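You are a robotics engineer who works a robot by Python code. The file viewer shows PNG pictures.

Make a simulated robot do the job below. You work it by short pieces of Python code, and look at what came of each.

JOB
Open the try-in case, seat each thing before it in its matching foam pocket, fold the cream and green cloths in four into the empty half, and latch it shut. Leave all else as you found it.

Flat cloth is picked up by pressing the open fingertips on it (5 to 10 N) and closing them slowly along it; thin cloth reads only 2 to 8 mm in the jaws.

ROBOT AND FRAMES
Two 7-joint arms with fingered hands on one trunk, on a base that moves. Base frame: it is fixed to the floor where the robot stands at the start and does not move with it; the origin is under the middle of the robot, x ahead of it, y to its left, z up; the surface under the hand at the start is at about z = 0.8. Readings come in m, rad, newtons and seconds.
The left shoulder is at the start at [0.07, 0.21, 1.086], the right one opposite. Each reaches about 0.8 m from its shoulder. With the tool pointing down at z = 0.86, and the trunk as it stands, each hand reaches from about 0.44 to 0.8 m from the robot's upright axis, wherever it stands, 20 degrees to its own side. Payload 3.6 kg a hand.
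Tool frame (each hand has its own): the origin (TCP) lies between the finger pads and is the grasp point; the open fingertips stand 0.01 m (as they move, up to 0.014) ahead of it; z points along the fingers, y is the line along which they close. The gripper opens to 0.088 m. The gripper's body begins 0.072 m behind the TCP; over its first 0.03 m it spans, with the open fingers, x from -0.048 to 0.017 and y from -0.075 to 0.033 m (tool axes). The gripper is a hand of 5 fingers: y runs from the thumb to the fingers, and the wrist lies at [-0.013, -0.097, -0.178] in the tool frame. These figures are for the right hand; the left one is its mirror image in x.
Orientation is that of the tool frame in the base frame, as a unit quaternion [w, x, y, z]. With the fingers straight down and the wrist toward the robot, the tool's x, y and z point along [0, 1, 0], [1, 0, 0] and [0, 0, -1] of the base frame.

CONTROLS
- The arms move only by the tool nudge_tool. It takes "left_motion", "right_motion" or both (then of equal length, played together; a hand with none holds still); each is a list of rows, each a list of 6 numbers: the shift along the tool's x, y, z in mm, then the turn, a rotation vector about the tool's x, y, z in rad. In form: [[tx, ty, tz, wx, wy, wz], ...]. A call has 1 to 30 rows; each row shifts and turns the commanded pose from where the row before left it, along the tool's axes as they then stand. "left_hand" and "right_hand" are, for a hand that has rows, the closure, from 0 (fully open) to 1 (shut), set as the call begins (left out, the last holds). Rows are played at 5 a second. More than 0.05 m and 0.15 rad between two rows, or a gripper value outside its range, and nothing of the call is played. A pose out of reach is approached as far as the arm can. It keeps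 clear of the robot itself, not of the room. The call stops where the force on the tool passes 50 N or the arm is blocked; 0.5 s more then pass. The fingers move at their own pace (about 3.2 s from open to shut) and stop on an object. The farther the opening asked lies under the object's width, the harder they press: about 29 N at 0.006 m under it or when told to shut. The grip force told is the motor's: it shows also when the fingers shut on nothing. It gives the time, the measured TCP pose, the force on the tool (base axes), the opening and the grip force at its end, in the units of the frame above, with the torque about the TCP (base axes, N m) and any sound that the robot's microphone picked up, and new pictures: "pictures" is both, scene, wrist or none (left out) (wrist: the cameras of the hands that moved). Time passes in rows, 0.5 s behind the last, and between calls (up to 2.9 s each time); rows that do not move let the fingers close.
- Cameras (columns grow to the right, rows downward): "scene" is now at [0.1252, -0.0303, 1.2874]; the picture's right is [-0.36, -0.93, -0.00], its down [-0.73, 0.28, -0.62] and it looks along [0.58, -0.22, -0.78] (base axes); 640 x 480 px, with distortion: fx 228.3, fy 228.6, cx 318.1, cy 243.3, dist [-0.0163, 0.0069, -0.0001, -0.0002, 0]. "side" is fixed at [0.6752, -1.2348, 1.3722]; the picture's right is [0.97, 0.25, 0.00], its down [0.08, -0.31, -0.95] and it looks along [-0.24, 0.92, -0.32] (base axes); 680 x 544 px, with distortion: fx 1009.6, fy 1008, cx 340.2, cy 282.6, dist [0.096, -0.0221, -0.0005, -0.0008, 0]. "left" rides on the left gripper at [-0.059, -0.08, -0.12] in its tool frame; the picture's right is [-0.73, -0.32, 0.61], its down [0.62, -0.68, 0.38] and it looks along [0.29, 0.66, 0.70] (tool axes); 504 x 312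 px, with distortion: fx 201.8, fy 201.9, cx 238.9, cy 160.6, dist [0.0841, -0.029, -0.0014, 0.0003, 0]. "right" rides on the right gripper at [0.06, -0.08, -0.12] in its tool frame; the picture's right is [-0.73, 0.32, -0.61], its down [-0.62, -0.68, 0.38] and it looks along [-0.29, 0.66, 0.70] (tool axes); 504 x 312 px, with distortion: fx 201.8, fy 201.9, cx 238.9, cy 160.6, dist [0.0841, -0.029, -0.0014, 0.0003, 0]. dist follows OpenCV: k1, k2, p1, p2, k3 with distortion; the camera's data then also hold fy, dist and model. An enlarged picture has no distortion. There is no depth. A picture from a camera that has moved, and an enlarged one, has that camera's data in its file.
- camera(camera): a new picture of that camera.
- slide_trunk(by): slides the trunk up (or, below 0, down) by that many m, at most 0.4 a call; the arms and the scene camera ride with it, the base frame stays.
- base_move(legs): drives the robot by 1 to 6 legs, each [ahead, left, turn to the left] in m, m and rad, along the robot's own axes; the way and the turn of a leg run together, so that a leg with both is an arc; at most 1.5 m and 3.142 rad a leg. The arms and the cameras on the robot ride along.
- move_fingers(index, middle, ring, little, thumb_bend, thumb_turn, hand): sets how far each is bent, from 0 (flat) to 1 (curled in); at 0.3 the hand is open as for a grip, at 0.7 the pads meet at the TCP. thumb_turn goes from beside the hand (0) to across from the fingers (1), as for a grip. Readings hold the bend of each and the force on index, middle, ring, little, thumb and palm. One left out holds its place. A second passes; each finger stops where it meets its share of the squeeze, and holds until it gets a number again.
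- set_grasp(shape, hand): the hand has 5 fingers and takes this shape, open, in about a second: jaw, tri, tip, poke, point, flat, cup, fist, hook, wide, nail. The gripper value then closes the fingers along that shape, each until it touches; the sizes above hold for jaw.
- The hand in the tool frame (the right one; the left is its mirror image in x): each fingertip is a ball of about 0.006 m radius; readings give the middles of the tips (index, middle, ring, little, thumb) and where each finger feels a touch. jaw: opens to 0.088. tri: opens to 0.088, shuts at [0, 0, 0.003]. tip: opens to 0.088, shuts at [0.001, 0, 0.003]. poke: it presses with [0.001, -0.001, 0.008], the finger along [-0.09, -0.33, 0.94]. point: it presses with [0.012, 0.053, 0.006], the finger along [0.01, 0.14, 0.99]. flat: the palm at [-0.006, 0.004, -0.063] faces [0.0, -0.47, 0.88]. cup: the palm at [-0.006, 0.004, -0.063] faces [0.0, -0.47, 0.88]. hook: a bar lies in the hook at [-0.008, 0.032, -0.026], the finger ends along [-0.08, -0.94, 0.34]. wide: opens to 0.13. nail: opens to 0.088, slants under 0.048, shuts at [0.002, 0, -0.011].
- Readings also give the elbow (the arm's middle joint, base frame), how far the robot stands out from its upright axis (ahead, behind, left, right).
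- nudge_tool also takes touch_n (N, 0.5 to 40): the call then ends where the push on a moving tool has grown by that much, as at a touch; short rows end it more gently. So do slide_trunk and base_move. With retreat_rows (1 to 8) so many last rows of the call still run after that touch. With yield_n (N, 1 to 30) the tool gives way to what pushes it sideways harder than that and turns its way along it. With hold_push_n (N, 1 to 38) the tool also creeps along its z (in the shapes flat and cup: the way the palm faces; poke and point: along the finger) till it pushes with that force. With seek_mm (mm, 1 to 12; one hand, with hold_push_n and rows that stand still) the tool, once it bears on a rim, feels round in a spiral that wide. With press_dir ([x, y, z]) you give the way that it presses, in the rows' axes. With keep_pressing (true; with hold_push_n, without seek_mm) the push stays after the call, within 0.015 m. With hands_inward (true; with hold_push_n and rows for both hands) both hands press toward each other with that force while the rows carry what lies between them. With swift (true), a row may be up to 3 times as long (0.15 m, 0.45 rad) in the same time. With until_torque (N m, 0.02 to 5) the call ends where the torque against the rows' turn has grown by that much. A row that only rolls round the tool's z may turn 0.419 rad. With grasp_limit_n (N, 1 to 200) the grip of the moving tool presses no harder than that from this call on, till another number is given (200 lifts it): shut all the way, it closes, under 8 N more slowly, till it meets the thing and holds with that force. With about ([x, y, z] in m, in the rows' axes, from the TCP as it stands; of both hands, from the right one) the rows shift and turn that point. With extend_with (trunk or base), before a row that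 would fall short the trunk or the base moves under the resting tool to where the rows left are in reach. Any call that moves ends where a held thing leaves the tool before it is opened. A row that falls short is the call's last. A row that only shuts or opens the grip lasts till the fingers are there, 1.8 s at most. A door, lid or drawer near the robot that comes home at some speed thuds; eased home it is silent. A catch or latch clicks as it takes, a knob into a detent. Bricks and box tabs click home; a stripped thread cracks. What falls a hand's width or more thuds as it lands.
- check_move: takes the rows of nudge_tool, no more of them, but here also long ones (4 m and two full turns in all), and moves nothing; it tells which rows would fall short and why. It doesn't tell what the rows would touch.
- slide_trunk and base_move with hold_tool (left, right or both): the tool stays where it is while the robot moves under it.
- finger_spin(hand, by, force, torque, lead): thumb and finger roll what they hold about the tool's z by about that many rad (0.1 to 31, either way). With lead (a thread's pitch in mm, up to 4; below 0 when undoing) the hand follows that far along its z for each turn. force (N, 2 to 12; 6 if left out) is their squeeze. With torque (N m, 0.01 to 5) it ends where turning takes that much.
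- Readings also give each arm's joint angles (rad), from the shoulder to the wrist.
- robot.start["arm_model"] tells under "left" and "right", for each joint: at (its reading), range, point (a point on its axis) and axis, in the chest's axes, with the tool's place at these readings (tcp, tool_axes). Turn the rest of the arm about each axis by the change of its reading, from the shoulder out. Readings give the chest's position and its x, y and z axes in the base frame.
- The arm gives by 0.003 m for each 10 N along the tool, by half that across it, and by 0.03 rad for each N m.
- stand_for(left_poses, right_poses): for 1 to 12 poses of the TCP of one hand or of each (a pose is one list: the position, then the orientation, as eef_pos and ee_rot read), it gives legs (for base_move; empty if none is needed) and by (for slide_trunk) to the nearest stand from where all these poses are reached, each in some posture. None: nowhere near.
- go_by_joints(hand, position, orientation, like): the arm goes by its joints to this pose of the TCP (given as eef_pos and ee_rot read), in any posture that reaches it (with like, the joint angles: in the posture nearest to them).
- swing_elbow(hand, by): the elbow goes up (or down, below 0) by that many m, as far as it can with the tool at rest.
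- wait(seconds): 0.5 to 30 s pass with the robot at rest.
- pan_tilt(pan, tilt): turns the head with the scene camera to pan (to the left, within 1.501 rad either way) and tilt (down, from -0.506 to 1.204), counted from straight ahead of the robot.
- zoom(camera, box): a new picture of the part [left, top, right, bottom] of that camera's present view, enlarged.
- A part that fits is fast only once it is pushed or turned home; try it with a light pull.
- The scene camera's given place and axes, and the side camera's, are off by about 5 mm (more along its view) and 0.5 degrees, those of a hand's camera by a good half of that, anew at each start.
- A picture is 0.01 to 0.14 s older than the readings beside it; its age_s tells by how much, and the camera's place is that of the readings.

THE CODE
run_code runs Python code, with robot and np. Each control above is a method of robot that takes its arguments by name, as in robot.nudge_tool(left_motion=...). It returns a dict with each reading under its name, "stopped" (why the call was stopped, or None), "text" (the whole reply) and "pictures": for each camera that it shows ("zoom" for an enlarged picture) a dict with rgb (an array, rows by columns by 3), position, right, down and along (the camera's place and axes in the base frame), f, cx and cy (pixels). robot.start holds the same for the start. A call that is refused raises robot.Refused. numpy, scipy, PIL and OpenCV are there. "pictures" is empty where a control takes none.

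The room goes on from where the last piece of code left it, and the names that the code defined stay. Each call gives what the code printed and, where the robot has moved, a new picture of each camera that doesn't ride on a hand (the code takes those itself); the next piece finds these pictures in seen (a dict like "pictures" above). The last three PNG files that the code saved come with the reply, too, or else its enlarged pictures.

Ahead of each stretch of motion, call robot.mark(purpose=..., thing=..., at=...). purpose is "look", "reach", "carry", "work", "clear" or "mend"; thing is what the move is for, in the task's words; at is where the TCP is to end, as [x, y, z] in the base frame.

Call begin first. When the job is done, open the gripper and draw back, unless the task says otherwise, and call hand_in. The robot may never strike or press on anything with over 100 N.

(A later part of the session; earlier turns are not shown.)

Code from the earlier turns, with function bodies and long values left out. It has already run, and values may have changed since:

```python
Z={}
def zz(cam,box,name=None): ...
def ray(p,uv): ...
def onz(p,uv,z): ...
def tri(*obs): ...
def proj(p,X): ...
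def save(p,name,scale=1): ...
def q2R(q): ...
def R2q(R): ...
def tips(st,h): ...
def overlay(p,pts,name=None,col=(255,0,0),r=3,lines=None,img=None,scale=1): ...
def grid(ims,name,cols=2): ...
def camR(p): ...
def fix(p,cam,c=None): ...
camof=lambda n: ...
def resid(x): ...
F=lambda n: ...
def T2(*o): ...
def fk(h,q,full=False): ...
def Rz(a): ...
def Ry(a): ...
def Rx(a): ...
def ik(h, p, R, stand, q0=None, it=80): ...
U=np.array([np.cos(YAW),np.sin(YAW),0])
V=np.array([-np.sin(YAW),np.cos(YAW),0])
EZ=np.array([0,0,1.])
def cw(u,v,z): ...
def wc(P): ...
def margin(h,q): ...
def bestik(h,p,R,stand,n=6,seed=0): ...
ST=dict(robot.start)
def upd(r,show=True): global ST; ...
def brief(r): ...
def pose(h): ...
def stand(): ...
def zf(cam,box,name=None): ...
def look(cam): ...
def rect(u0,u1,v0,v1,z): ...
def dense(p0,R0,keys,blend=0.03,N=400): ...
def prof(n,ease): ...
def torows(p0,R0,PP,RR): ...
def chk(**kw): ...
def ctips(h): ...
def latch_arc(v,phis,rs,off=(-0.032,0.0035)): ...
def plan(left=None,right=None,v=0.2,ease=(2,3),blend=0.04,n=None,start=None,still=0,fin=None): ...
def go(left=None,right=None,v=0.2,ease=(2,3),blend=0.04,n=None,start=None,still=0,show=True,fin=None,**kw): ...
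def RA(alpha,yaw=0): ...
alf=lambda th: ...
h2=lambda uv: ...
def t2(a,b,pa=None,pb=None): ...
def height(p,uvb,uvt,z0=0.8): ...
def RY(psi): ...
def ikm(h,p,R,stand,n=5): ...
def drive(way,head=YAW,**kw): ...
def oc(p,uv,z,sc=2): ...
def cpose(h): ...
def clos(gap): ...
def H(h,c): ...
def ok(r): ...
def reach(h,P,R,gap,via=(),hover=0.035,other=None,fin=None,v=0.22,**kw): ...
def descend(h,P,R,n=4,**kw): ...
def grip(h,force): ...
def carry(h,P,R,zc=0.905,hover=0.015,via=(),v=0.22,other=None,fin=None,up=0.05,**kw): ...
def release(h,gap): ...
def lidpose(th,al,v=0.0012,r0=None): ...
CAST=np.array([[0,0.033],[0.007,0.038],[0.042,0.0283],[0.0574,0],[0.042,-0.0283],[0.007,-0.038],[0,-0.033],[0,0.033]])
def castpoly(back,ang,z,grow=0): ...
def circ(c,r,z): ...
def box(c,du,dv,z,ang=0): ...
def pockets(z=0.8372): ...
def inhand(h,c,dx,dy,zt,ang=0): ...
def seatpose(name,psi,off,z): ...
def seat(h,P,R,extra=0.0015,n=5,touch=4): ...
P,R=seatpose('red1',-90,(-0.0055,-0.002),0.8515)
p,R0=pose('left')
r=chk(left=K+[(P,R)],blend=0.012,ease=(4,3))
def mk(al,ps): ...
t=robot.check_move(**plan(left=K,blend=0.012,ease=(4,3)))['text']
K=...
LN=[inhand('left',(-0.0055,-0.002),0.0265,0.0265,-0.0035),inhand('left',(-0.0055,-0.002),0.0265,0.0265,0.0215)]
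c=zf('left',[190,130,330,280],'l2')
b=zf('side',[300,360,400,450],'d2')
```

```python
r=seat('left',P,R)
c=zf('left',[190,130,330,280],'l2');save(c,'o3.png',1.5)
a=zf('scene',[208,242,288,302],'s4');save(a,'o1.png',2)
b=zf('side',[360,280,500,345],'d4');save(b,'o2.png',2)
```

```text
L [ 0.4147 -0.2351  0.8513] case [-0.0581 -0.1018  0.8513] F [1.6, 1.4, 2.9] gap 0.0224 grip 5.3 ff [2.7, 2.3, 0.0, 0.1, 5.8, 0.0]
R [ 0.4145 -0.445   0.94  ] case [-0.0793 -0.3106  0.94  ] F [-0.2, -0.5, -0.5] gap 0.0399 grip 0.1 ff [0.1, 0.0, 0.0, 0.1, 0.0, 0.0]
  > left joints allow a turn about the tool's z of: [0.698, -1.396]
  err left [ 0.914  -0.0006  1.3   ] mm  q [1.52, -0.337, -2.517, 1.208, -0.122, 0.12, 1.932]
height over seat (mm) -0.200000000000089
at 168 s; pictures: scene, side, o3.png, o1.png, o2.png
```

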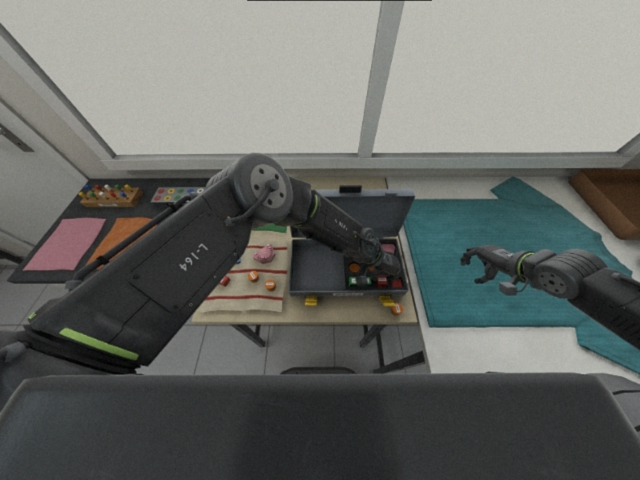

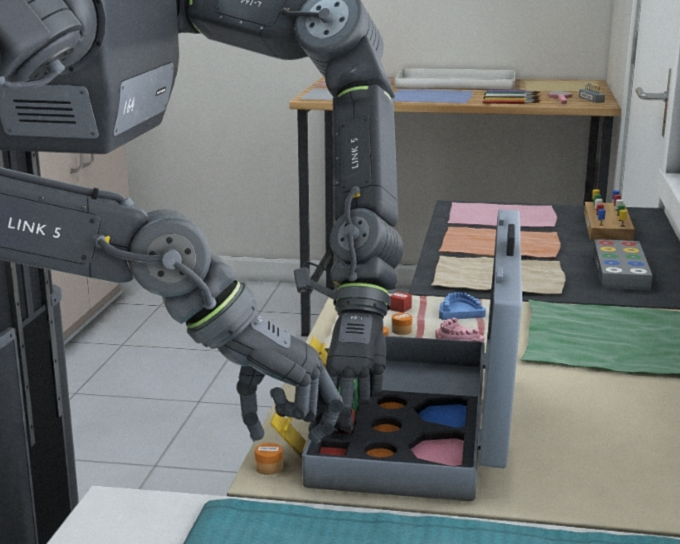

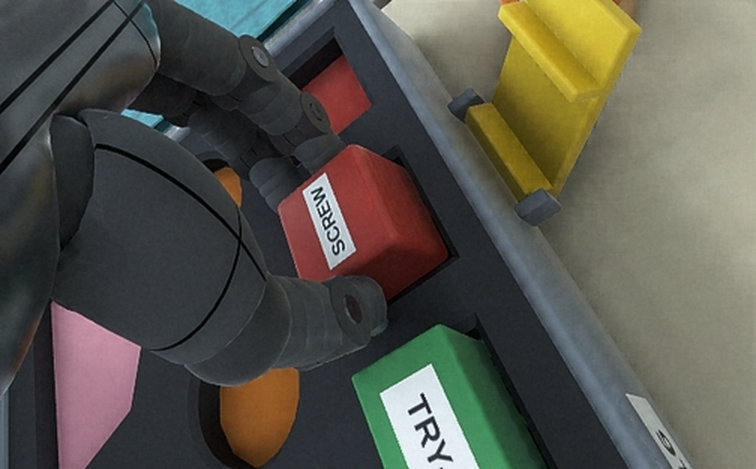

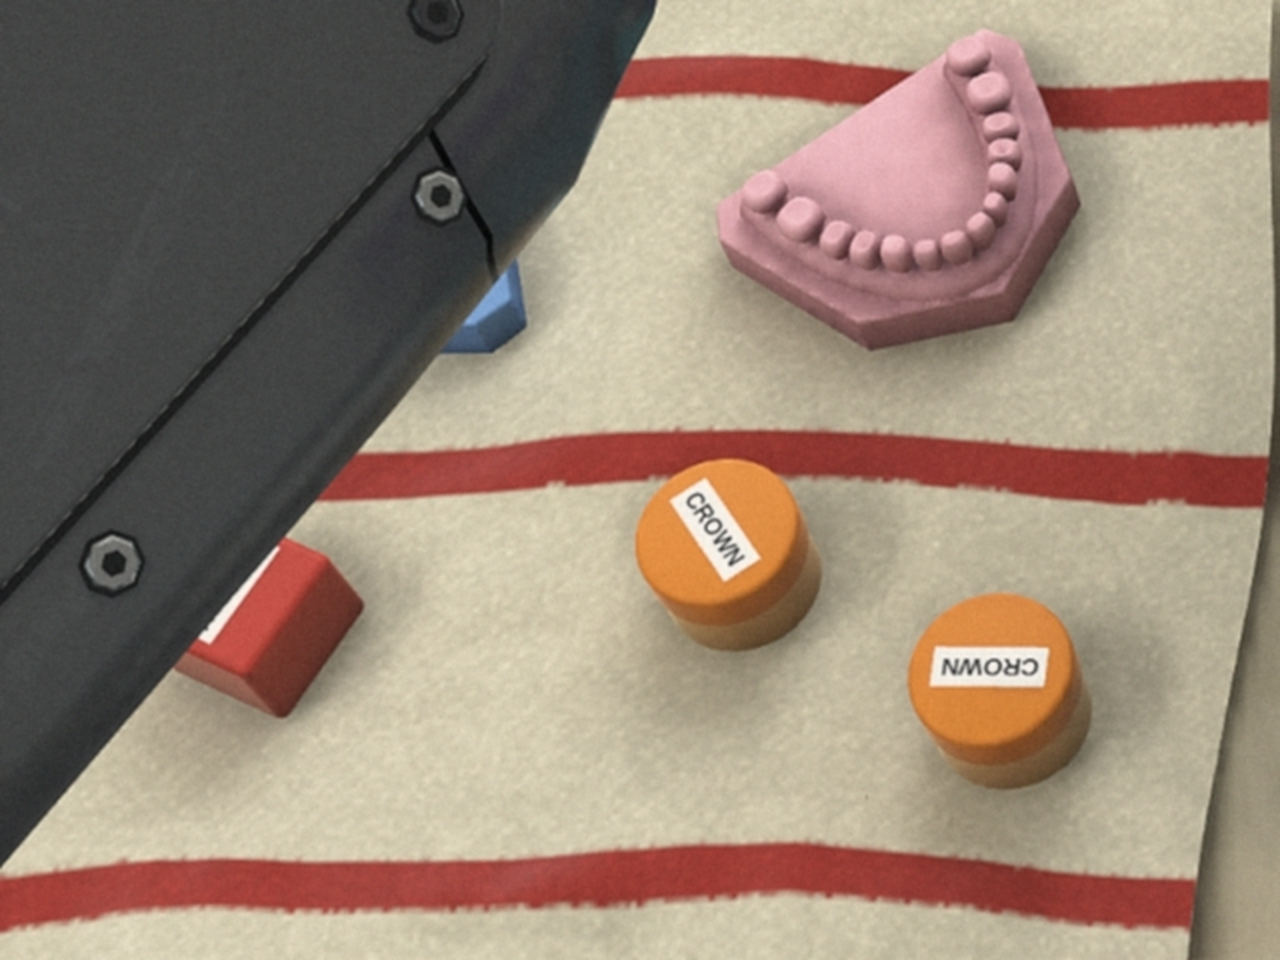

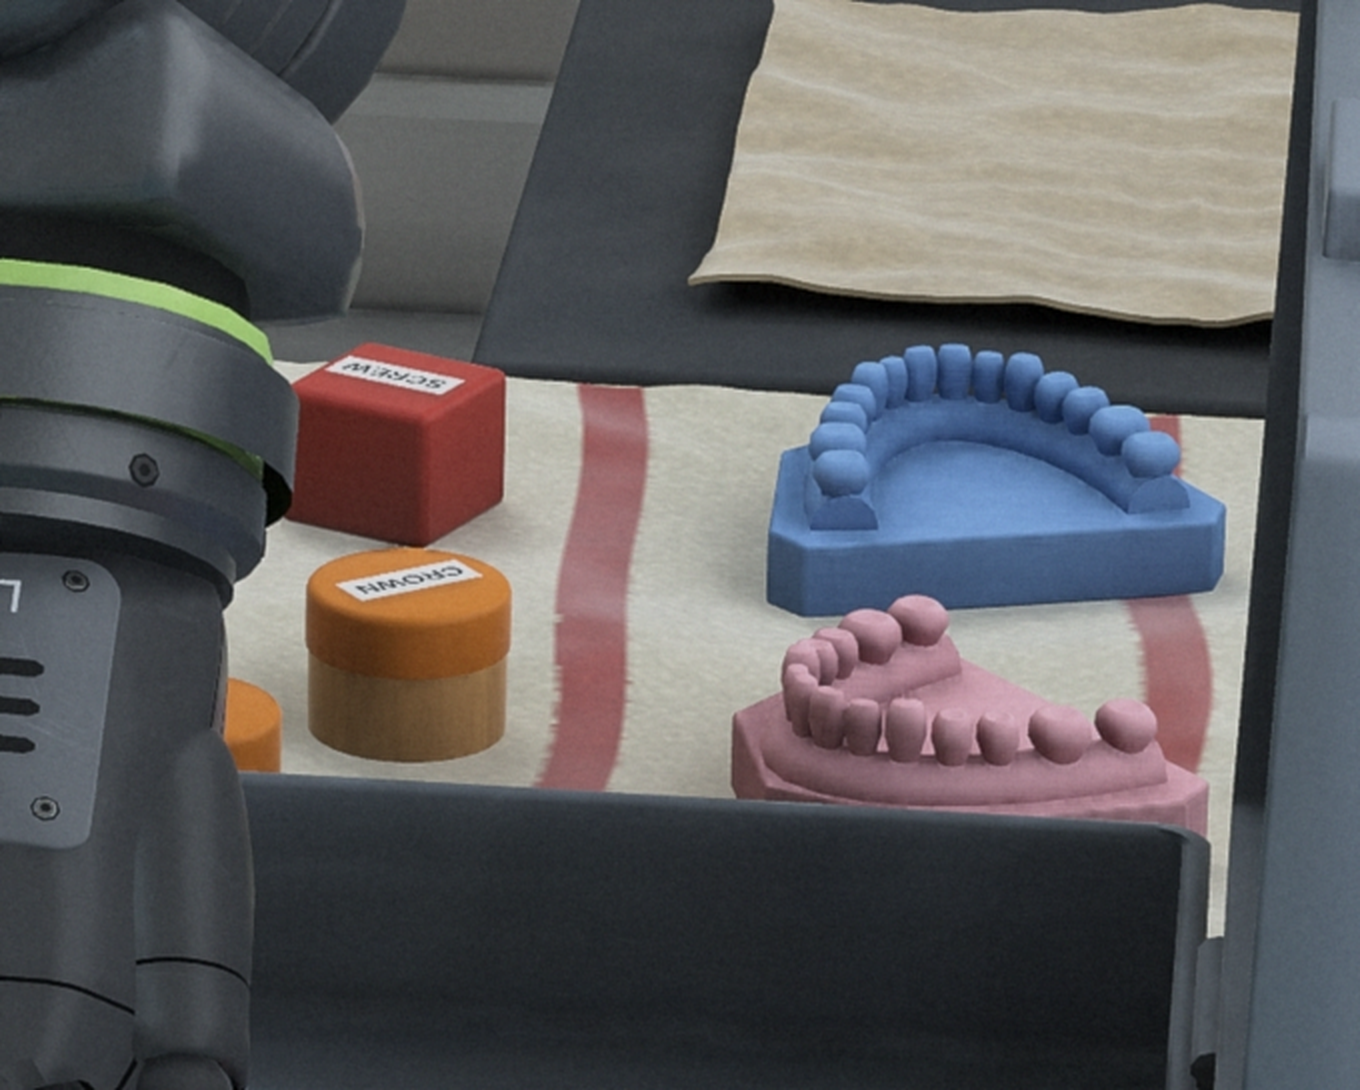

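```python
s3,s4,d4=Z['s3'],Z['s4'],Z['d4']
print('crown2',t2((715,529),(409,580),s4,d4))
print('screw2',t2((78,503),(395,375),s3,d4))
print('screw2 corner',t2((329,558),(429,418),s4,d4))
print('crown3',oc(s4,(989,667),0.8275))
print('screw2 top',[oc(s3,uv,0.826) for uv in [(75,475),(114,491),(85,533),(43,515)]],[oc(s4,uv,0.826) for uv in[(329,558),(247,678)]])
print('pink teeth',t2((764,184),(918,604),s4,d4),t2((966,51),(1126,708),s4,d4))
print('pink top',[oc(s4,uv,0.8135) for uv in [(716,208),(718,240),(860,322),(1008,292),(1072,177),(1019,43),(986,29)]])
print('blue teeth',t2((158,374),(840,458),s3,d4))
print('blue',[oc(d4,uv,0.8135) for uv in [(769,537),(806,549),(1209,530),(1224,509)]])
a=overlay(s3,None,lines=[castpoly((0.0562,0.362),105,0.8135)],scale=2).crop((0,250,450,620)).resize((900,740));a.save('o1.png')
```

```text
crown2 (array([-0.0312,  0.2939,  0.8264]), [0.0003, 0.0003])
screw2 (array([-0.0426,  0.3872,  0.8265]), [0.0004, 0.0004])
screw2 corner (array([-0.0356,  0.3692,  0.8255]), [0.0008, 0.0008])
crown3 [-0.0615  0.2366]
screw2 top [array([-0.027 ,  0.3922]), array([-0.0362,  0.3702]), array([-0.0591,  0.3801]), array([-0.0491,  0.4036])] [array([-0.0366,  0.3686]), array([-0.0616,  0.3793])]
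pink teeth (array([0.0473, 0.2952, 0.8261]), [0.0003, 0.0003]) (array([0.0801, 0.2568, 0.8257]), [0.0004, 0.0004])
pink top [array([0.0487, 0.3084]), array([0.0409, 0.3068]), array([0.0211, 0.2745]), array([0.0278, 0.2446]), array([0.0554, 0.2338]), array([0.0893, 0.2485]), array([0.093, 0.256])]
blue teeth (array([0.0321, 0.3603, 0.8258]), [0.0002, 0.0002])
blue [array([0.0213, 0.3553]), array([0.0274, 0.3506]), array([0.0909, 0.3681]), array([0.0931, 0.3782])]
at 168 s; pictures: o1.png
```

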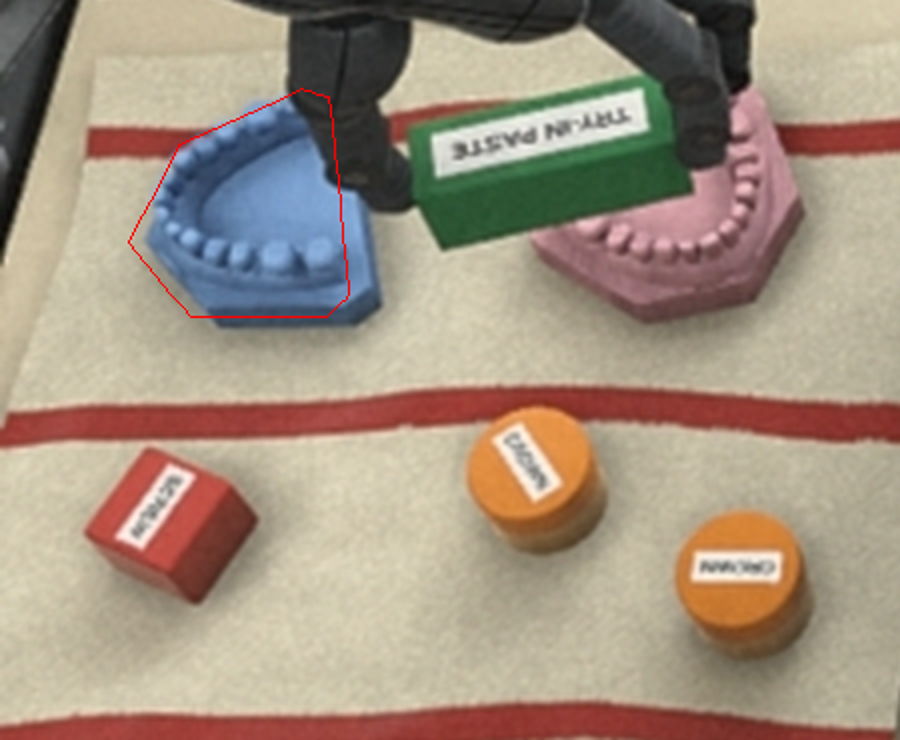

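```python
robot.mark(purpose='clear',thing='screw box',at=list(P+0.05*EZ))
release('left',0.033)
p,R0=pose('left')
R=RY(-114);P=cw(-0.0426,0.3865,0.8235)
K=[(p+EZ*0.04,R0),(cw(-0.062,-0.06,0.905),R0),(cw(-0.045,0.35,0.90),R),(P+EZ*0.05,R),(P+EZ*0.035,R)]
r=chk(left=K+[(P,R)],blend=0.025)
if 'every row is in reach' in r['text']:
    robot.mark(purpose='reach',thing='second screw box',at=list(P))
    ok(go(left=K,blend=0.025,v=0.22))
    ok(go(left=[(P,R)],n=5,ease=(2,2),left_hand=clos(0.044)))
    grip('left',5)
    print(ST['text'].split('left_touch')[1].split('\n')[0] if 'left_touch' in ST['text'] else '')
    LN=[inhand('left',(0,-0.002),0.0265,0.0265,-0.003),inhand('left',(0,-0.002),0.0265,0.0265,0.0215)]
    c=zf('left',[190,130,330,280],'l2');overlay(c,tips(ST,'left'),'o2.png',scale=2,lines=LN)
    a=zf('scene',[340,238,410,296],'s_pock');overlay(a,None,'o1.png',lines=pockets(),scale=1.5)
```

```text
L [ 0.4144 -0.2352  0.8502] case [-0.0584 -0.1019  0.8502] F [0.5, 0.5, 0.3] gap 0.0324 grip 0.0 ff [0.0, 0.0, 0.1, 0.0, 0.2, 0.1]
R [ 0.4144 -0.4451  0.9401] case [-0.0794 -0.3107  0.9401] F [-0.2, -0.4, -0.2] gap 0.0399 grip 0.0 ff [0.0, 0.0, 0.0, 0.1, 0.1, 0.0]
  > left joints allow a turn about the tool's z of: [0.698, -1.396]
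18 rows: every row is in reach
left fingertips at the last pose, as now bent (base frame): [[0.366, 0.234, 0.817], [0.38, 0.228, 0.817], [0.402, 0.251, 0.869], [0.412, 0.25, 0.874], [0.388, 0.274, 0.819]]
L [0.3802 0.2531 0.8568] case [-0.0435  0.3874  0.8568] F [0.2, -0.4, -0.1] gap 0.0324 grip 0.1 ff [0.0, 0.0, 0.0, 0.1, 0.1, 0.0]
R [ 0.4143 -0.4442  0.9404] case [-0.0794 -0.3098  0.9404] F [-0.2, -0.5, 0.1] gap 0.0399 grip 0.1 ff [0.0, 0.0, 0.0, 0.0, 0.0, 0.1]
  > left joints allow a turn about the tool's z of: [3.665, -1.047]
  err left [-0.9917  0.8127 -1.7   ] mm  q [1.391, 0.96, -2.162, 1.391, -0.726, 0.972, 1.079]
L [0.3817 0.2518 0.8235] case [-0.0421  0.386   0.8235] F [-0.1, 0.1, 0.5] gap 0.0431 grip 0.1 ff [0.0, 0.0, 0.1, 0.0, 0.1, 0.0]
R [ 0.4143 -0.4444  0.9403] case [-0.0795 -0.31    0.9403] F [-0.1, -0.5, 0.0] gap 0.0399 grip 0.1 ff [0.0, 0.1, 0.0, 0.0, 0.1, 0.0]
  > left joints allow a turn about the tool's z of: [3.665, -3.665]
  err left [ 0.5083 -0.4873  0.    ] mm  q [1.293, 0.892, -2.14, 1.281, -0.696, 0.955, 1.019]
L [0.3816 0.252  0.8234] case [-0.0422  0.3862  0.8234] F [-0.1, 0.1, 0.7] gap 0.0237 grip 5.0 ff [2.8, 2.6, 0.0, 0.1, 5.5, 0.0]
R [ 0.4143 -0.4443  0.9403] case [-0.0794 -0.3099  0.9403] F [-0.1, -0.7, -0.1] gap 0.0399 grip 0.0 ff [0.1, 0.0, 0.1, 0.1, 0.0, 0.1]
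  > left joints allow a turn about the tool's z of: [3.665, -3.665]
[[-0.0074, 0.0156, 0.0032], [0.0068, 0.017, 0.0027], [0.0201, -0.0061, -0.0506], [0.0296, -0.0078, -0.0562], [0.0001, -0.02, 0.002]]
: [[-0.0076, 0.0117, 0.0024], [0.0064, 0.0117, 0.0033], -, -, [-0.0002, -0.0157, 0.0018]]
at 177 s; pictures: scene, side, o2.png, o1.png
```

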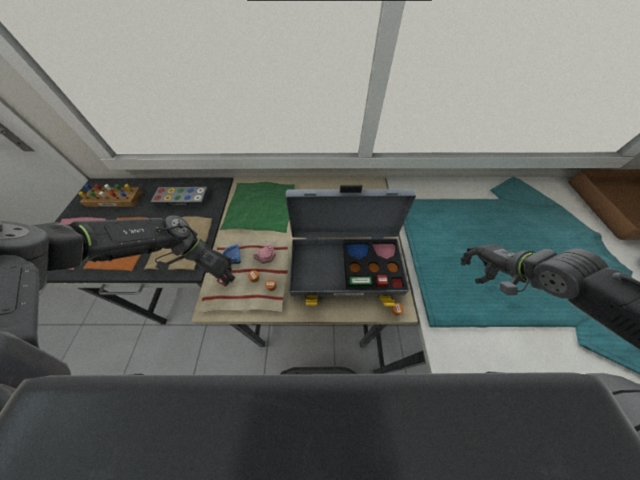

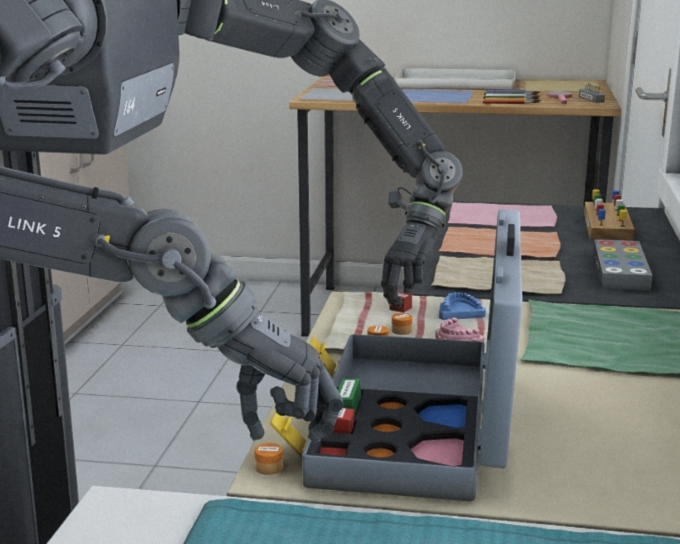

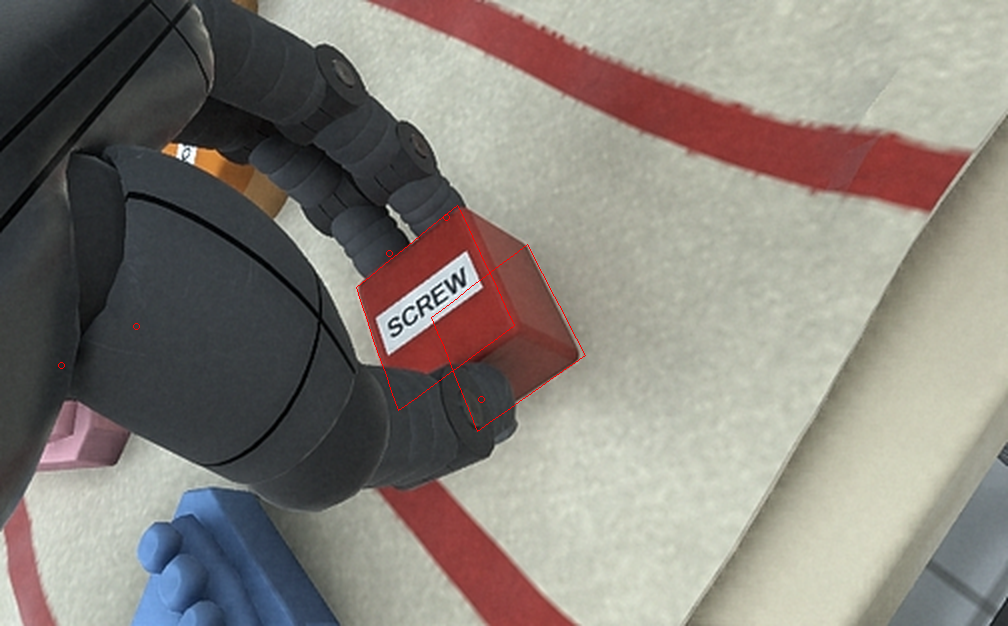

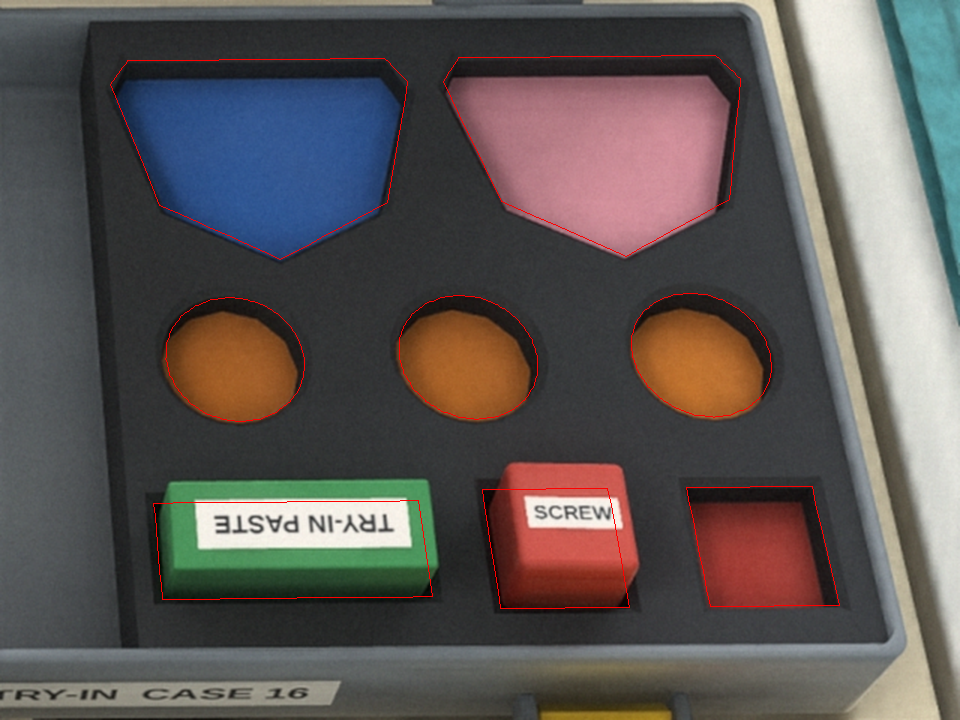

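```python
P,R=seatpose('red2',-90,(0.0002,-0.002),0.8513)
p,R0=pose('left')
K=[(p+EZ*0.05,R0),(cw(-0.045,0.34,0.905),RY(-110)),(P+EZ*0.06+0.025*V,R),(P+EZ*0.035,R),(P+EZ*0.016,R)]
r=chk(left=K+[(P,R)],blend=0.025)
if 'every row is in reach' in r['text']:
    robot.mark(purpose='carry',thing='second screw box',at=list(P))
    ok(go(left=K,blend=0.025,v=0.22))
    LN=[inhand('left',(0.0002,-0.002),0.0265,0.0265,-0.003),inhand('left',(0.0002,-0.002),0.0265,0.0265,0.0215)]
    c=zf('left',[190,130,330,280],'l2');i1=overlay(c,None,lines=LN+pockets()[2:3],scale=1.5)
    r=seat('left',P,R)
    c=zf('left',[190,130,330,280],'l2');grid([i1,overlay(c,None,scale=1.5)],'o3.png')
```

```text
19 rows: every row is in reach
left fingertips at the last pose, as now bent (base frame): [[0.405, -0.303, 0.849], [0.419, -0.302, 0.849], [0.43, -0.278, 0.903], [0.44, -0.276, 0.908], [0.408, -0.266, 0.85]]
L [ 0.41   -0.2868  0.8677] case [-0.0679 -0.1528  0.8677] F [0.4, -0.1, 0.1] gap 0.0215 grip 4.9 ff [2.8, 2.0, 0.0, 0.0, 4.7, 0.0]
R [ 0.4145 -0.4451  0.9402] case [-0.0793 -0.3107  0.9402] F [0.1, -0.4, 0.0] gap 0.0399 grip 0.0 ff [0.0, 0.0, 0.1, 0.0, 0.1, 0.0]
  > left joints allow a turn about the tool's z of: [0.0, 0.0]
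  err left [-3.1541 -1.0826  0.4   ] mm  q [1.318, -0.293, -2.135, 1.075, -1.333, 0.391, 2.819]
STOPPED: stopped in row 5 (left hand): the force on the tool changed by as much as was asked; the commanded pose now lies on the row's line, as far along as the tool got
L [ 0.4138 -0.2852  0.8545] case [-0.064  -0.1515  0.8545] F [0.7, 0.1, -1.4] gap 0.0216 grip 5.6 ff [2.2, 2.2, 0.0, 0.0, 5.4, 0.0]
R [ 0.4146 -0.4453  0.9399] case [-0.0792 -0.3109  0.9399] F [-0.2, -0.6, -0.4] gap 0.0399 grip 0.1 ff [0.1, 0.0, 0.0, 0.0, 0.0, 0.1]
  > left joints allow a turn about the tool's z of: [0.0, 0.0]
  > stopped in row 5 (left hand): the force on the tool changed by as much as was asked; the commanded pose now lies on the row's line, as far along as the tool got
  err left [0.6459 0.5174 4.7   ] mm  q [1.223, -0.272, -2.049, 1.025, -1.463, 0.445, 2.81]
height over seat (mm) 3.2000000000000917
at 183 s; pictures: scene, side, o3.png
```

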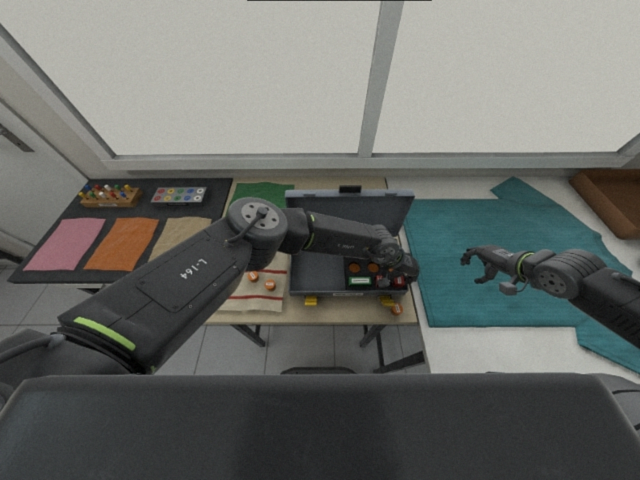

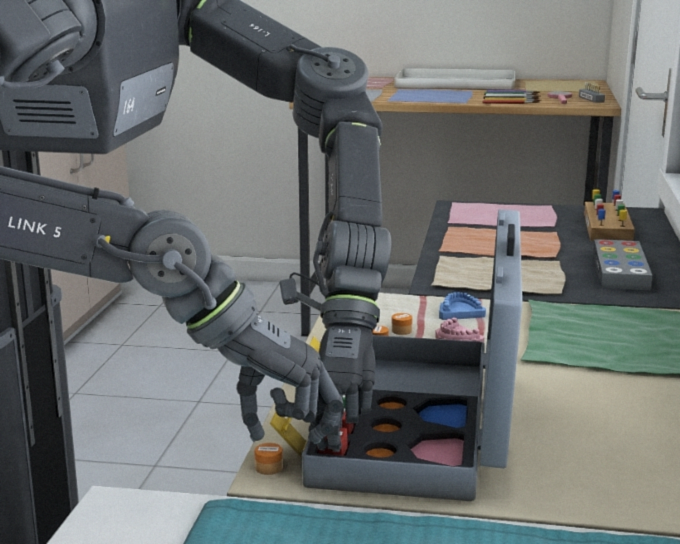

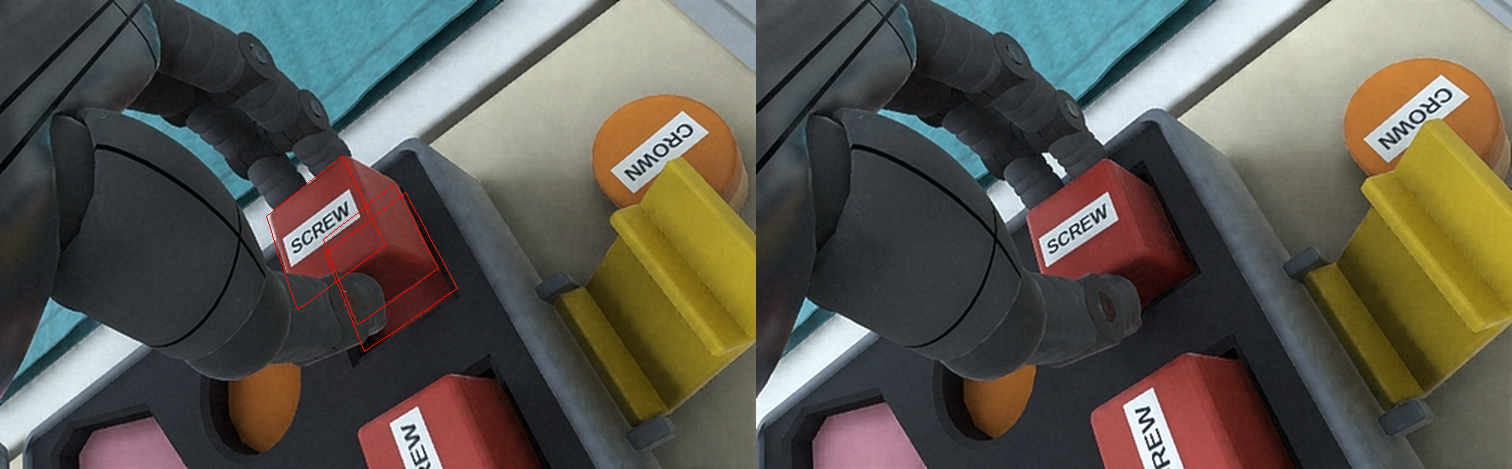

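```python
r=go(left=[(P,R)],n=2,ease=(0,1))
robot.mark(purpose='clear',thing='second screw box',at=list(P+0.05*EZ))
release('left',0.034)
p,R0=pose('left')
ang=105.4;dv=np.array([np.cos(np.radians(ang)),np.sin(np.radians(ang))]);c_=np.array([0.0591,0.3585])+0.0287*dv
R=RY(ang-180);P=cw(c_[0],c_[1],0.8025+0.0142)
K=[(p+EZ*0.04,R0),(cw(-0.062,-0.11,0.905),R0),(cw(-0.03,0.15,0.91),RY(-85)),(cw(0.04,0.36,0.90),R),(P+EZ*0.06,R),(P+EZ*0.045,R)]
r=chk(left=K+[(P,R)],blend=0.025)
if 'every row is in reach' in r['text']:
    robot.mark(purpose='reach',thing='blue cast',at=list(P))
    # first rise clear with narrow fingers, then open them on the way
    ok(go(left=K[:2],blend=0.025,v=0.22,ease=(2,0)))
    ok(go(left=K[2:],blend=0.025,v=0.22,ease=(1,3),left_hand=clos(0.078)))
    LN=[castpoly((0.0591,0.3585),ang,0.8143)]
    c=zf('left',[160,110,360,300],'l2');overlay(c,tips(ST,'left'),'o2.png',scale=2,lines=LN)
    a=zf('scene',[340,238,410,296],'s_pock');overlay(a,None,'o1.png',scale=1.5)
```

```text
L [ 0.4131 -0.2854  0.8532] case [-0.0647 -0.1517  0.8532] F [1.2, 0.9, 3.6] gap 0.0231 grip 5.2 ff [2.3, 2.4, 0.1, 0.0, 6.2, 0.1]
R [ 0.4144 -0.445   0.9401] case [-0.0794 -0.3106  0.9401] F [-0.2, -0.5, -0.4] gap 0.0399 grip 0.0 ff [0.0, 0.0, 0.0, 0.0, 0.0, 0.1]
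  > left joints allow a turn about the tool's z of: [0.0, 0.0]
  err left [-0.0541  0.3174  1.9   ] mm  q [1.187, -0.265, -1.991, 1.014, -1.534, 0.494, 2.817]
L [ 0.4127 -0.2856  0.8521] case [-0.0651 -0.1518  0.8521] F [-0.5, 0.1, 0.4] gap 0.033 grip 0.1 ff [0.0, 0.2, 0.0, 0.1, 0.0, 0.0]
R [ 0.4144 -0.4451  0.9401] case [-0.0794 -0.3107  0.9401] F [0.0, -0.6, -0.3] gap 0.0399 grip 0.2 ff [0.0, 0.0, 0.0, 0.0, 0.1, 0.1]
  > left joints allow a turn about the tool's z of: [0.0, 0.0]
20 rows: every row is in reach
left fingertips at the last pose, as now bent (base frame): [[0.477, 0.237, 0.81], [0.491, 0.242, 0.811], [0.493, 0.274, 0.862], [0.5, 0.28, 0.868], [0.466, 0.283, 0.811]]
L [ 0.4116 -0.244   0.9054] case [-0.0621 -0.1103  0.9054] F [-0.3, -1.0, 0.0] gap 0.033 grip 0.0 ff [0.1, 0.1, 0.0, 0.0, 0.0, 0.0]
R [ 0.4144 -0.445   0.9401] case [-0.0794 -0.3106  0.9401] F [0.3, -0.6, -0.6] gap 0.0399 grip 0.1 ff [0.0, 0.0, 0.0, 0.1, 0.1, 0.0]
  > left joints allow a turn about the tool's z of: [0.873, 0.0]
  err left [-0.0326 -0.3418  0.4   ] mm  q [1.159, -0.031, -1.724, 1.346, -1.85, 0.719, 2.969]
L [0.4746 0.2624 0.8595] case [0.0514 0.3872 0.8595] F [-0.5, -0.2, -0.4] gap 0.0802 grip 0.1 ff [0.0, 0.0, 0.0, 0.0, 0.1, 0.0]
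R [ 0.4142 -0.4443  0.9404] case [-0.0795 -0.3099  0.9404] F [0.1, -0.6, -0.7] gap 0.0399 grip 0.2 ff [0.0, 0.0, 0.0, 0.0, 0.0, 0.0]
  > left joints allow a turn about the tool's z of: [0.698, -0.524]
  err left [-0.2299  1.0159 -2.2   ] mm  q [0.997, 0.935, -1.484, 1.197, -1.021, 0.871, 1.707]
at 190 s; pictures: scene, side, o2.png, o1.png
```

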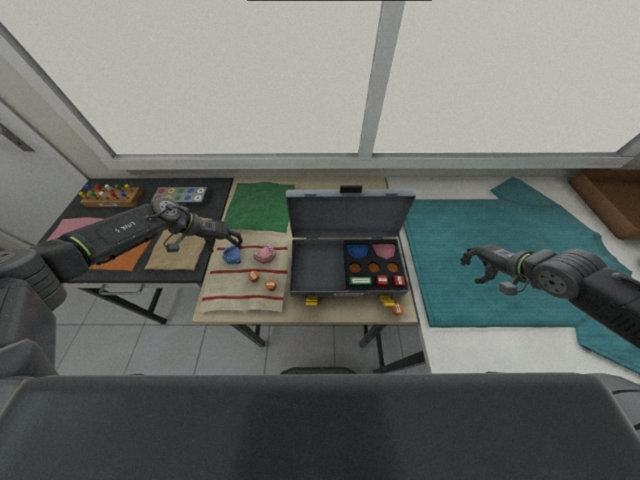

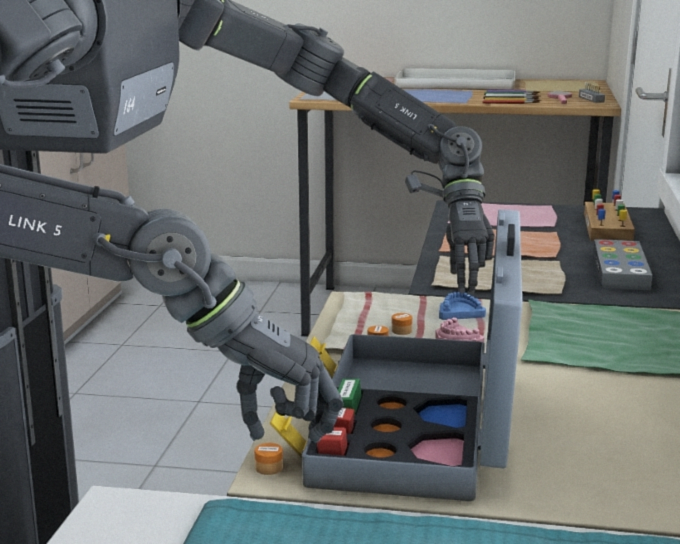

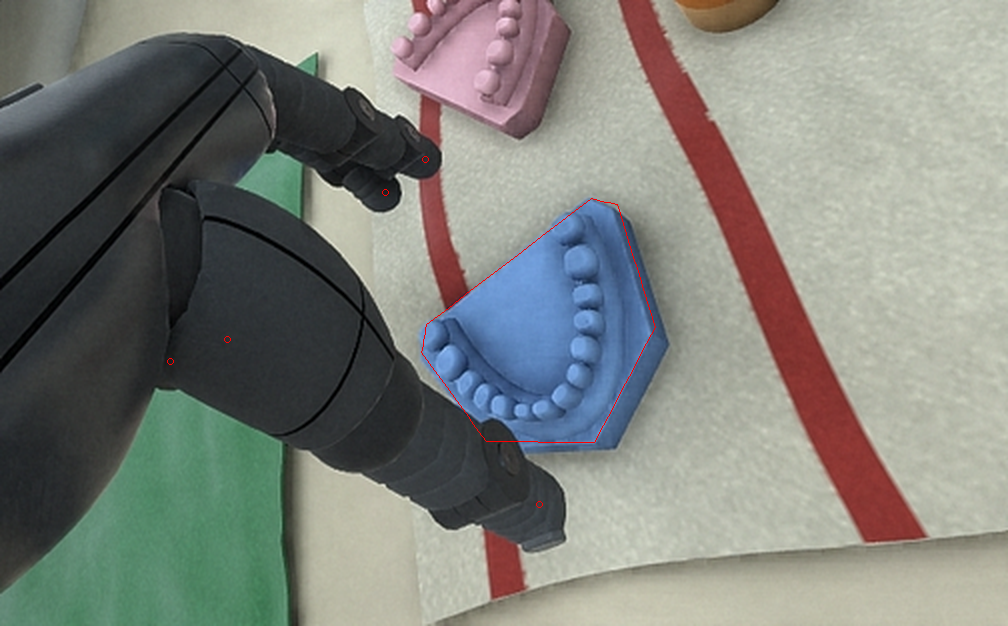

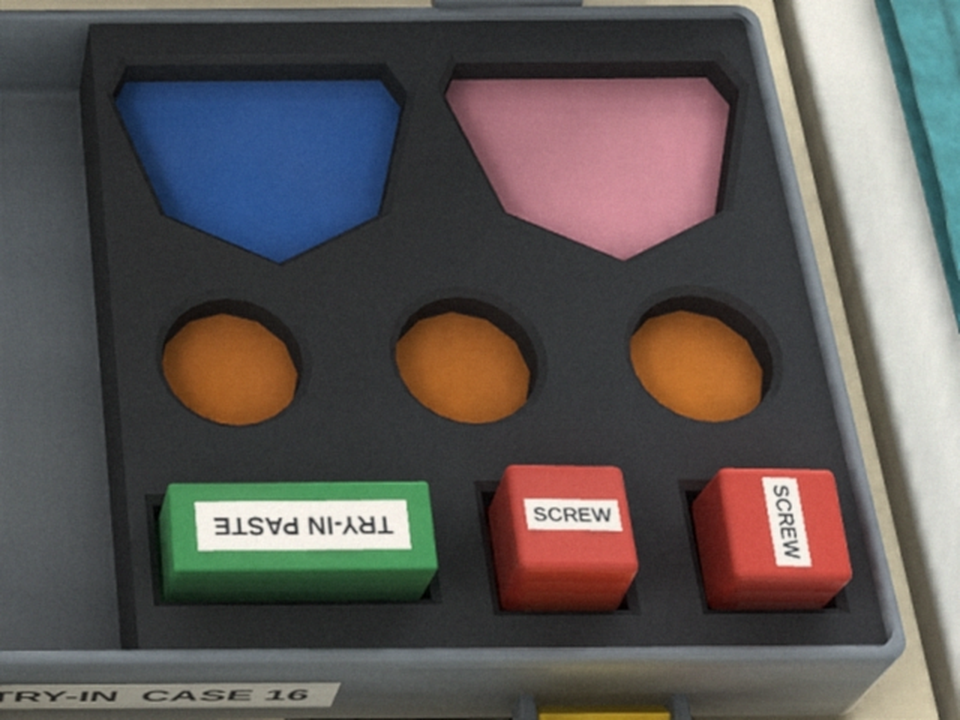

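```python
P=cw(c_[0],c_[1],0.816)
ok(descend('left',P,R,n=5))
print(ctips('left'))
grip('left',8)
print(ST['text'].split('left_touch')[1].split('\n')[0] if 'left_touch' in ST['text'] else '')
def incast(h,bx,by,zt,dang=0):
    p,R=pose(h);a=np.radians(dang);d=np.array([np.sin(a),-np.cos(a),0]);n=np.array([np.cos(a),np.sin(a),0])
    return [p+R@(np.array([bx,by,zt])+x*d+y*n) for x,y in CAST]
LN=[incast('left',0,0.0283,0.0018),incast('left',0,0.0283,0.0135)]
c=zf('left',[170,110,350,290],'l2');overlay(c,tips(ST,'left'),'o2.png',scale=2,lines=LN)
b=zf('side',[420,280,510,345],'d2');overlay(b,None,'o1.png',lines=LN,scale=1.5)
```

```text
L [0.4751 0.2615 0.8157] case [0.0518 0.3863 0.8157] F [0.4, -0.3, 0.0] gap 0.0802 grip 0.0 ff [0.0, 0.0, 0.1, 0.0, 0.0, 0.1]
R [ 0.4143 -0.4443  0.9403] case [-0.0794 -0.3099  0.9403] F [0.0, -0.4, -0.7] gap 0.0399 grip 0.0 ff [0.0, 0.0, 0.0, 0.0, 0.1, 0.0]
  > left joints allow a turn about the tool's z of: [0.698, -0.524]
  err left [ 0.2701  0.1159 -0.3   ] mm  q [0.92, 0.848, -1.464, 1.056, -0.991, 0.838, 1.602]
[[0.0565 0.3407 0.8111]
 [0.0704 0.3454 0.8124]
 [0.0713 0.3981 0.8617]
 [0.0794 0.401  0.8677]
 [0.0396 0.4296 0.8127]]
L [0.4751 0.2616 0.8156] case [0.0518 0.3864 0.8156] F [0.7, -0.2, 0.4] gap 0.0551 grip 8.0 ff [5.3, 1.1, 0.1, 0.0, 6.1, 0.1]
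R [ 0.4143 -0.4444  0.9403] case [-0.0795 -0.31    0.9403] F [0.1, -0.4, -0.6] gap 0.0399 grip 0.0 ff [0.0, 0.1, 0.0, 0.1, 0.1, 0.1]
  > left joints allow a turn about the tool's z of: [0.698, -0.524]
[[-0.007, 0.0266, 0.0045], [0.0079, 0.0265, 0.0029], [0.0206, -0.0059, -0.0504], [0.0298, -0.0073, -0.0553], [-0.0009, -0.038, 0.0033]]
: [[-0.0073, 0.0229, 0.0043], [0.0076, 0.0213, 0.0032], -, -, [-0.001, -0.0341, 0.0026]]
at 194 s; pictures: scene, side, o2.png, o1.png
```

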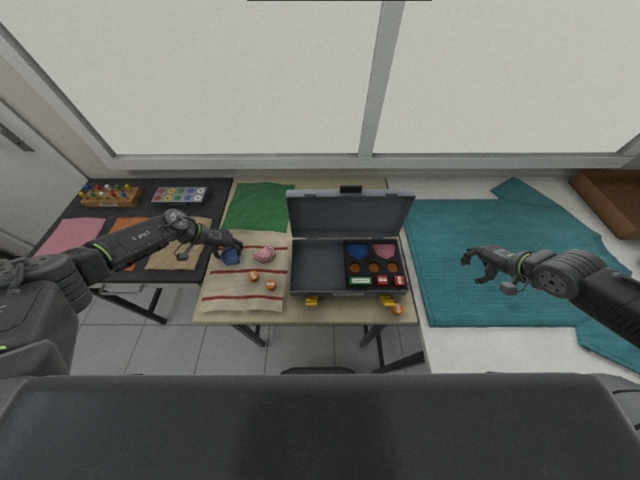

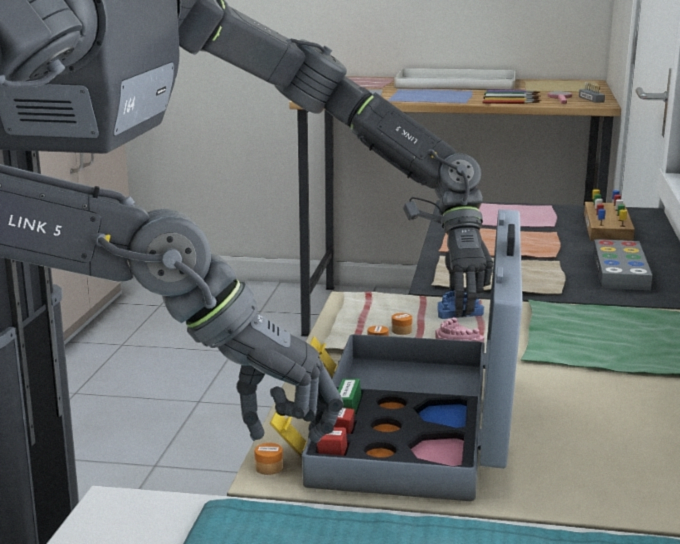

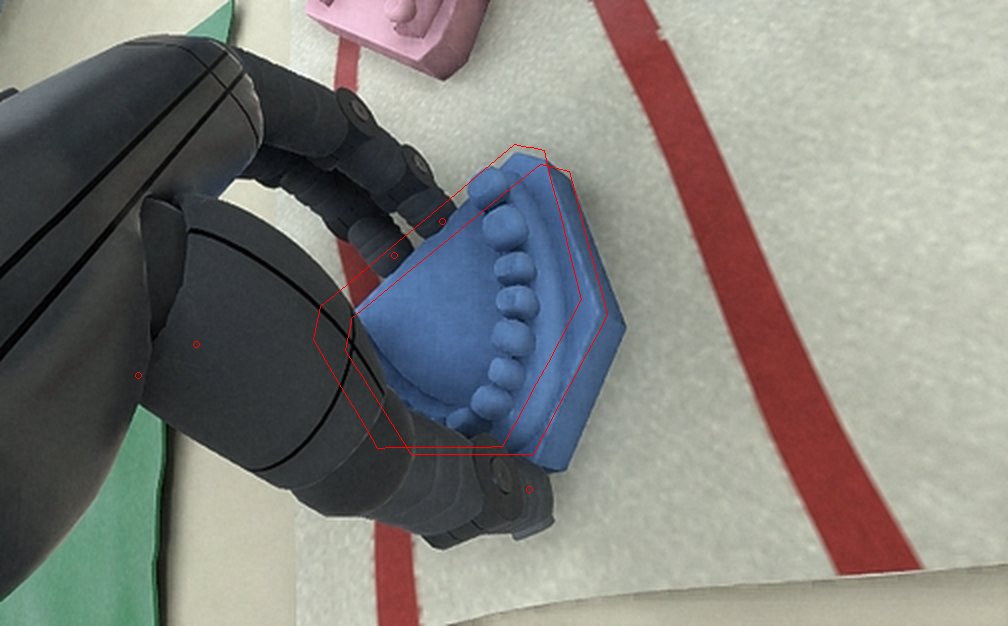

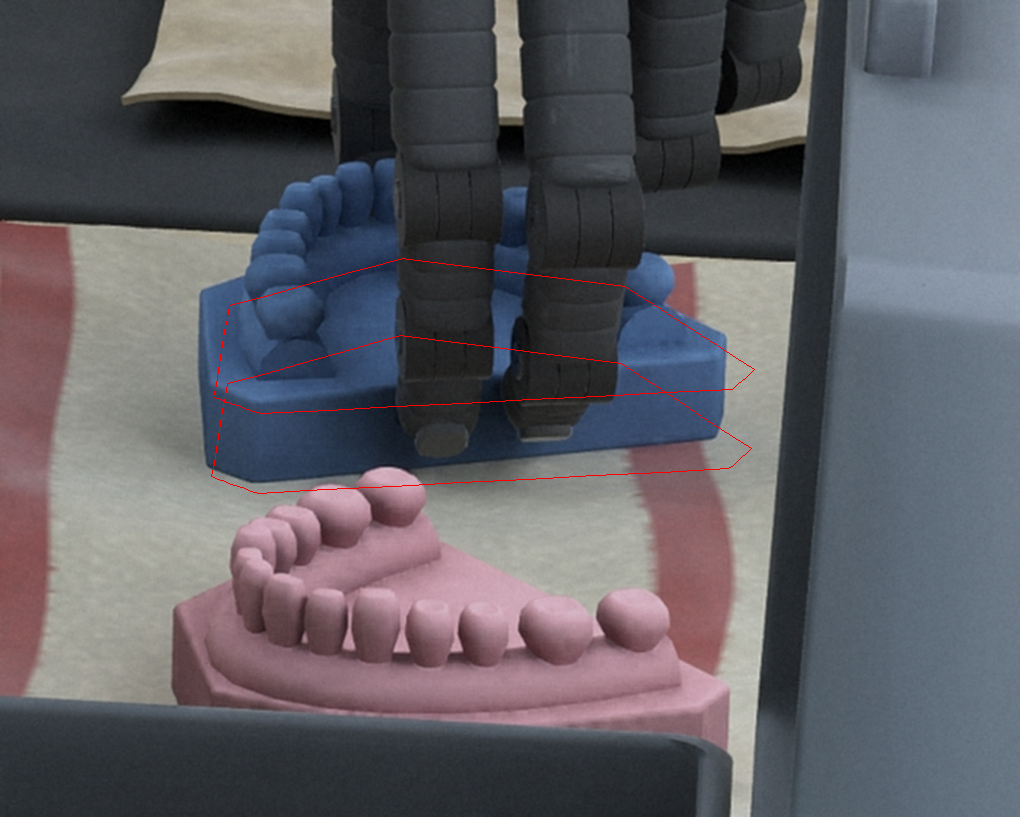

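```python
P,R=seatpose('blue',0,(-0.002,0.0225),0.8485)
p,R0=pose('left')
K=[(p+EZ*0.045,R0),(cw(0.02,0.35,0.895),RY(-68)),(cw(-0.005,0.2,0.90),RY(-42)),(cw(0.015,0.02,0.90),RY(-8)),(P+EZ*0.045-0.004*U,R),(P+EZ*0.028,R),(P+EZ*0.012,R)]
r=chk(left=K+[(P,R)],blend=0.025)
if 'every row is in reach' in r['text']:
    robot.mark(purpose='carry',thing='blue cast',at=list(P))
    ok(go(left=K,blend=0.025,v=0.2))
    LN=[incast('left',-0.002,0.0225,0.0018),incast('left',-0.002,0.0225,0.0135)]
    c=zf('left',[170,110,350,290],'l2');overlay(c,tips(ST,'left'),'o2.png',scale=2,lines=LN)
    b=zf('side',[400,365,490,440],'d2');overlay(b,None,'o1.png',lines=LN,scale=1.5)
    print(ST['left_fingertips'])
```

```text
17 rows: left hand would fall short: row 10, 11, 12, 13, 14, 15 (row 10: joint 5, 7 at its end (1 is at the shoulder); short by 0.04 m and 0.14 rad; another posture of the arm reaches the last pose; with extend_with the robot looks for a place from which the rows are in reach)
left fingertips at the last pose, as now bent (base frame): [[0.545, -0.167, 0.845], [0.544, -0.152, 0.846], [0.511, -0.142, 0.9], [0.509, -0.133, 0.905], [0.481, -0.166, 0.846]]
at 194 s; pictures: scene, side
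```

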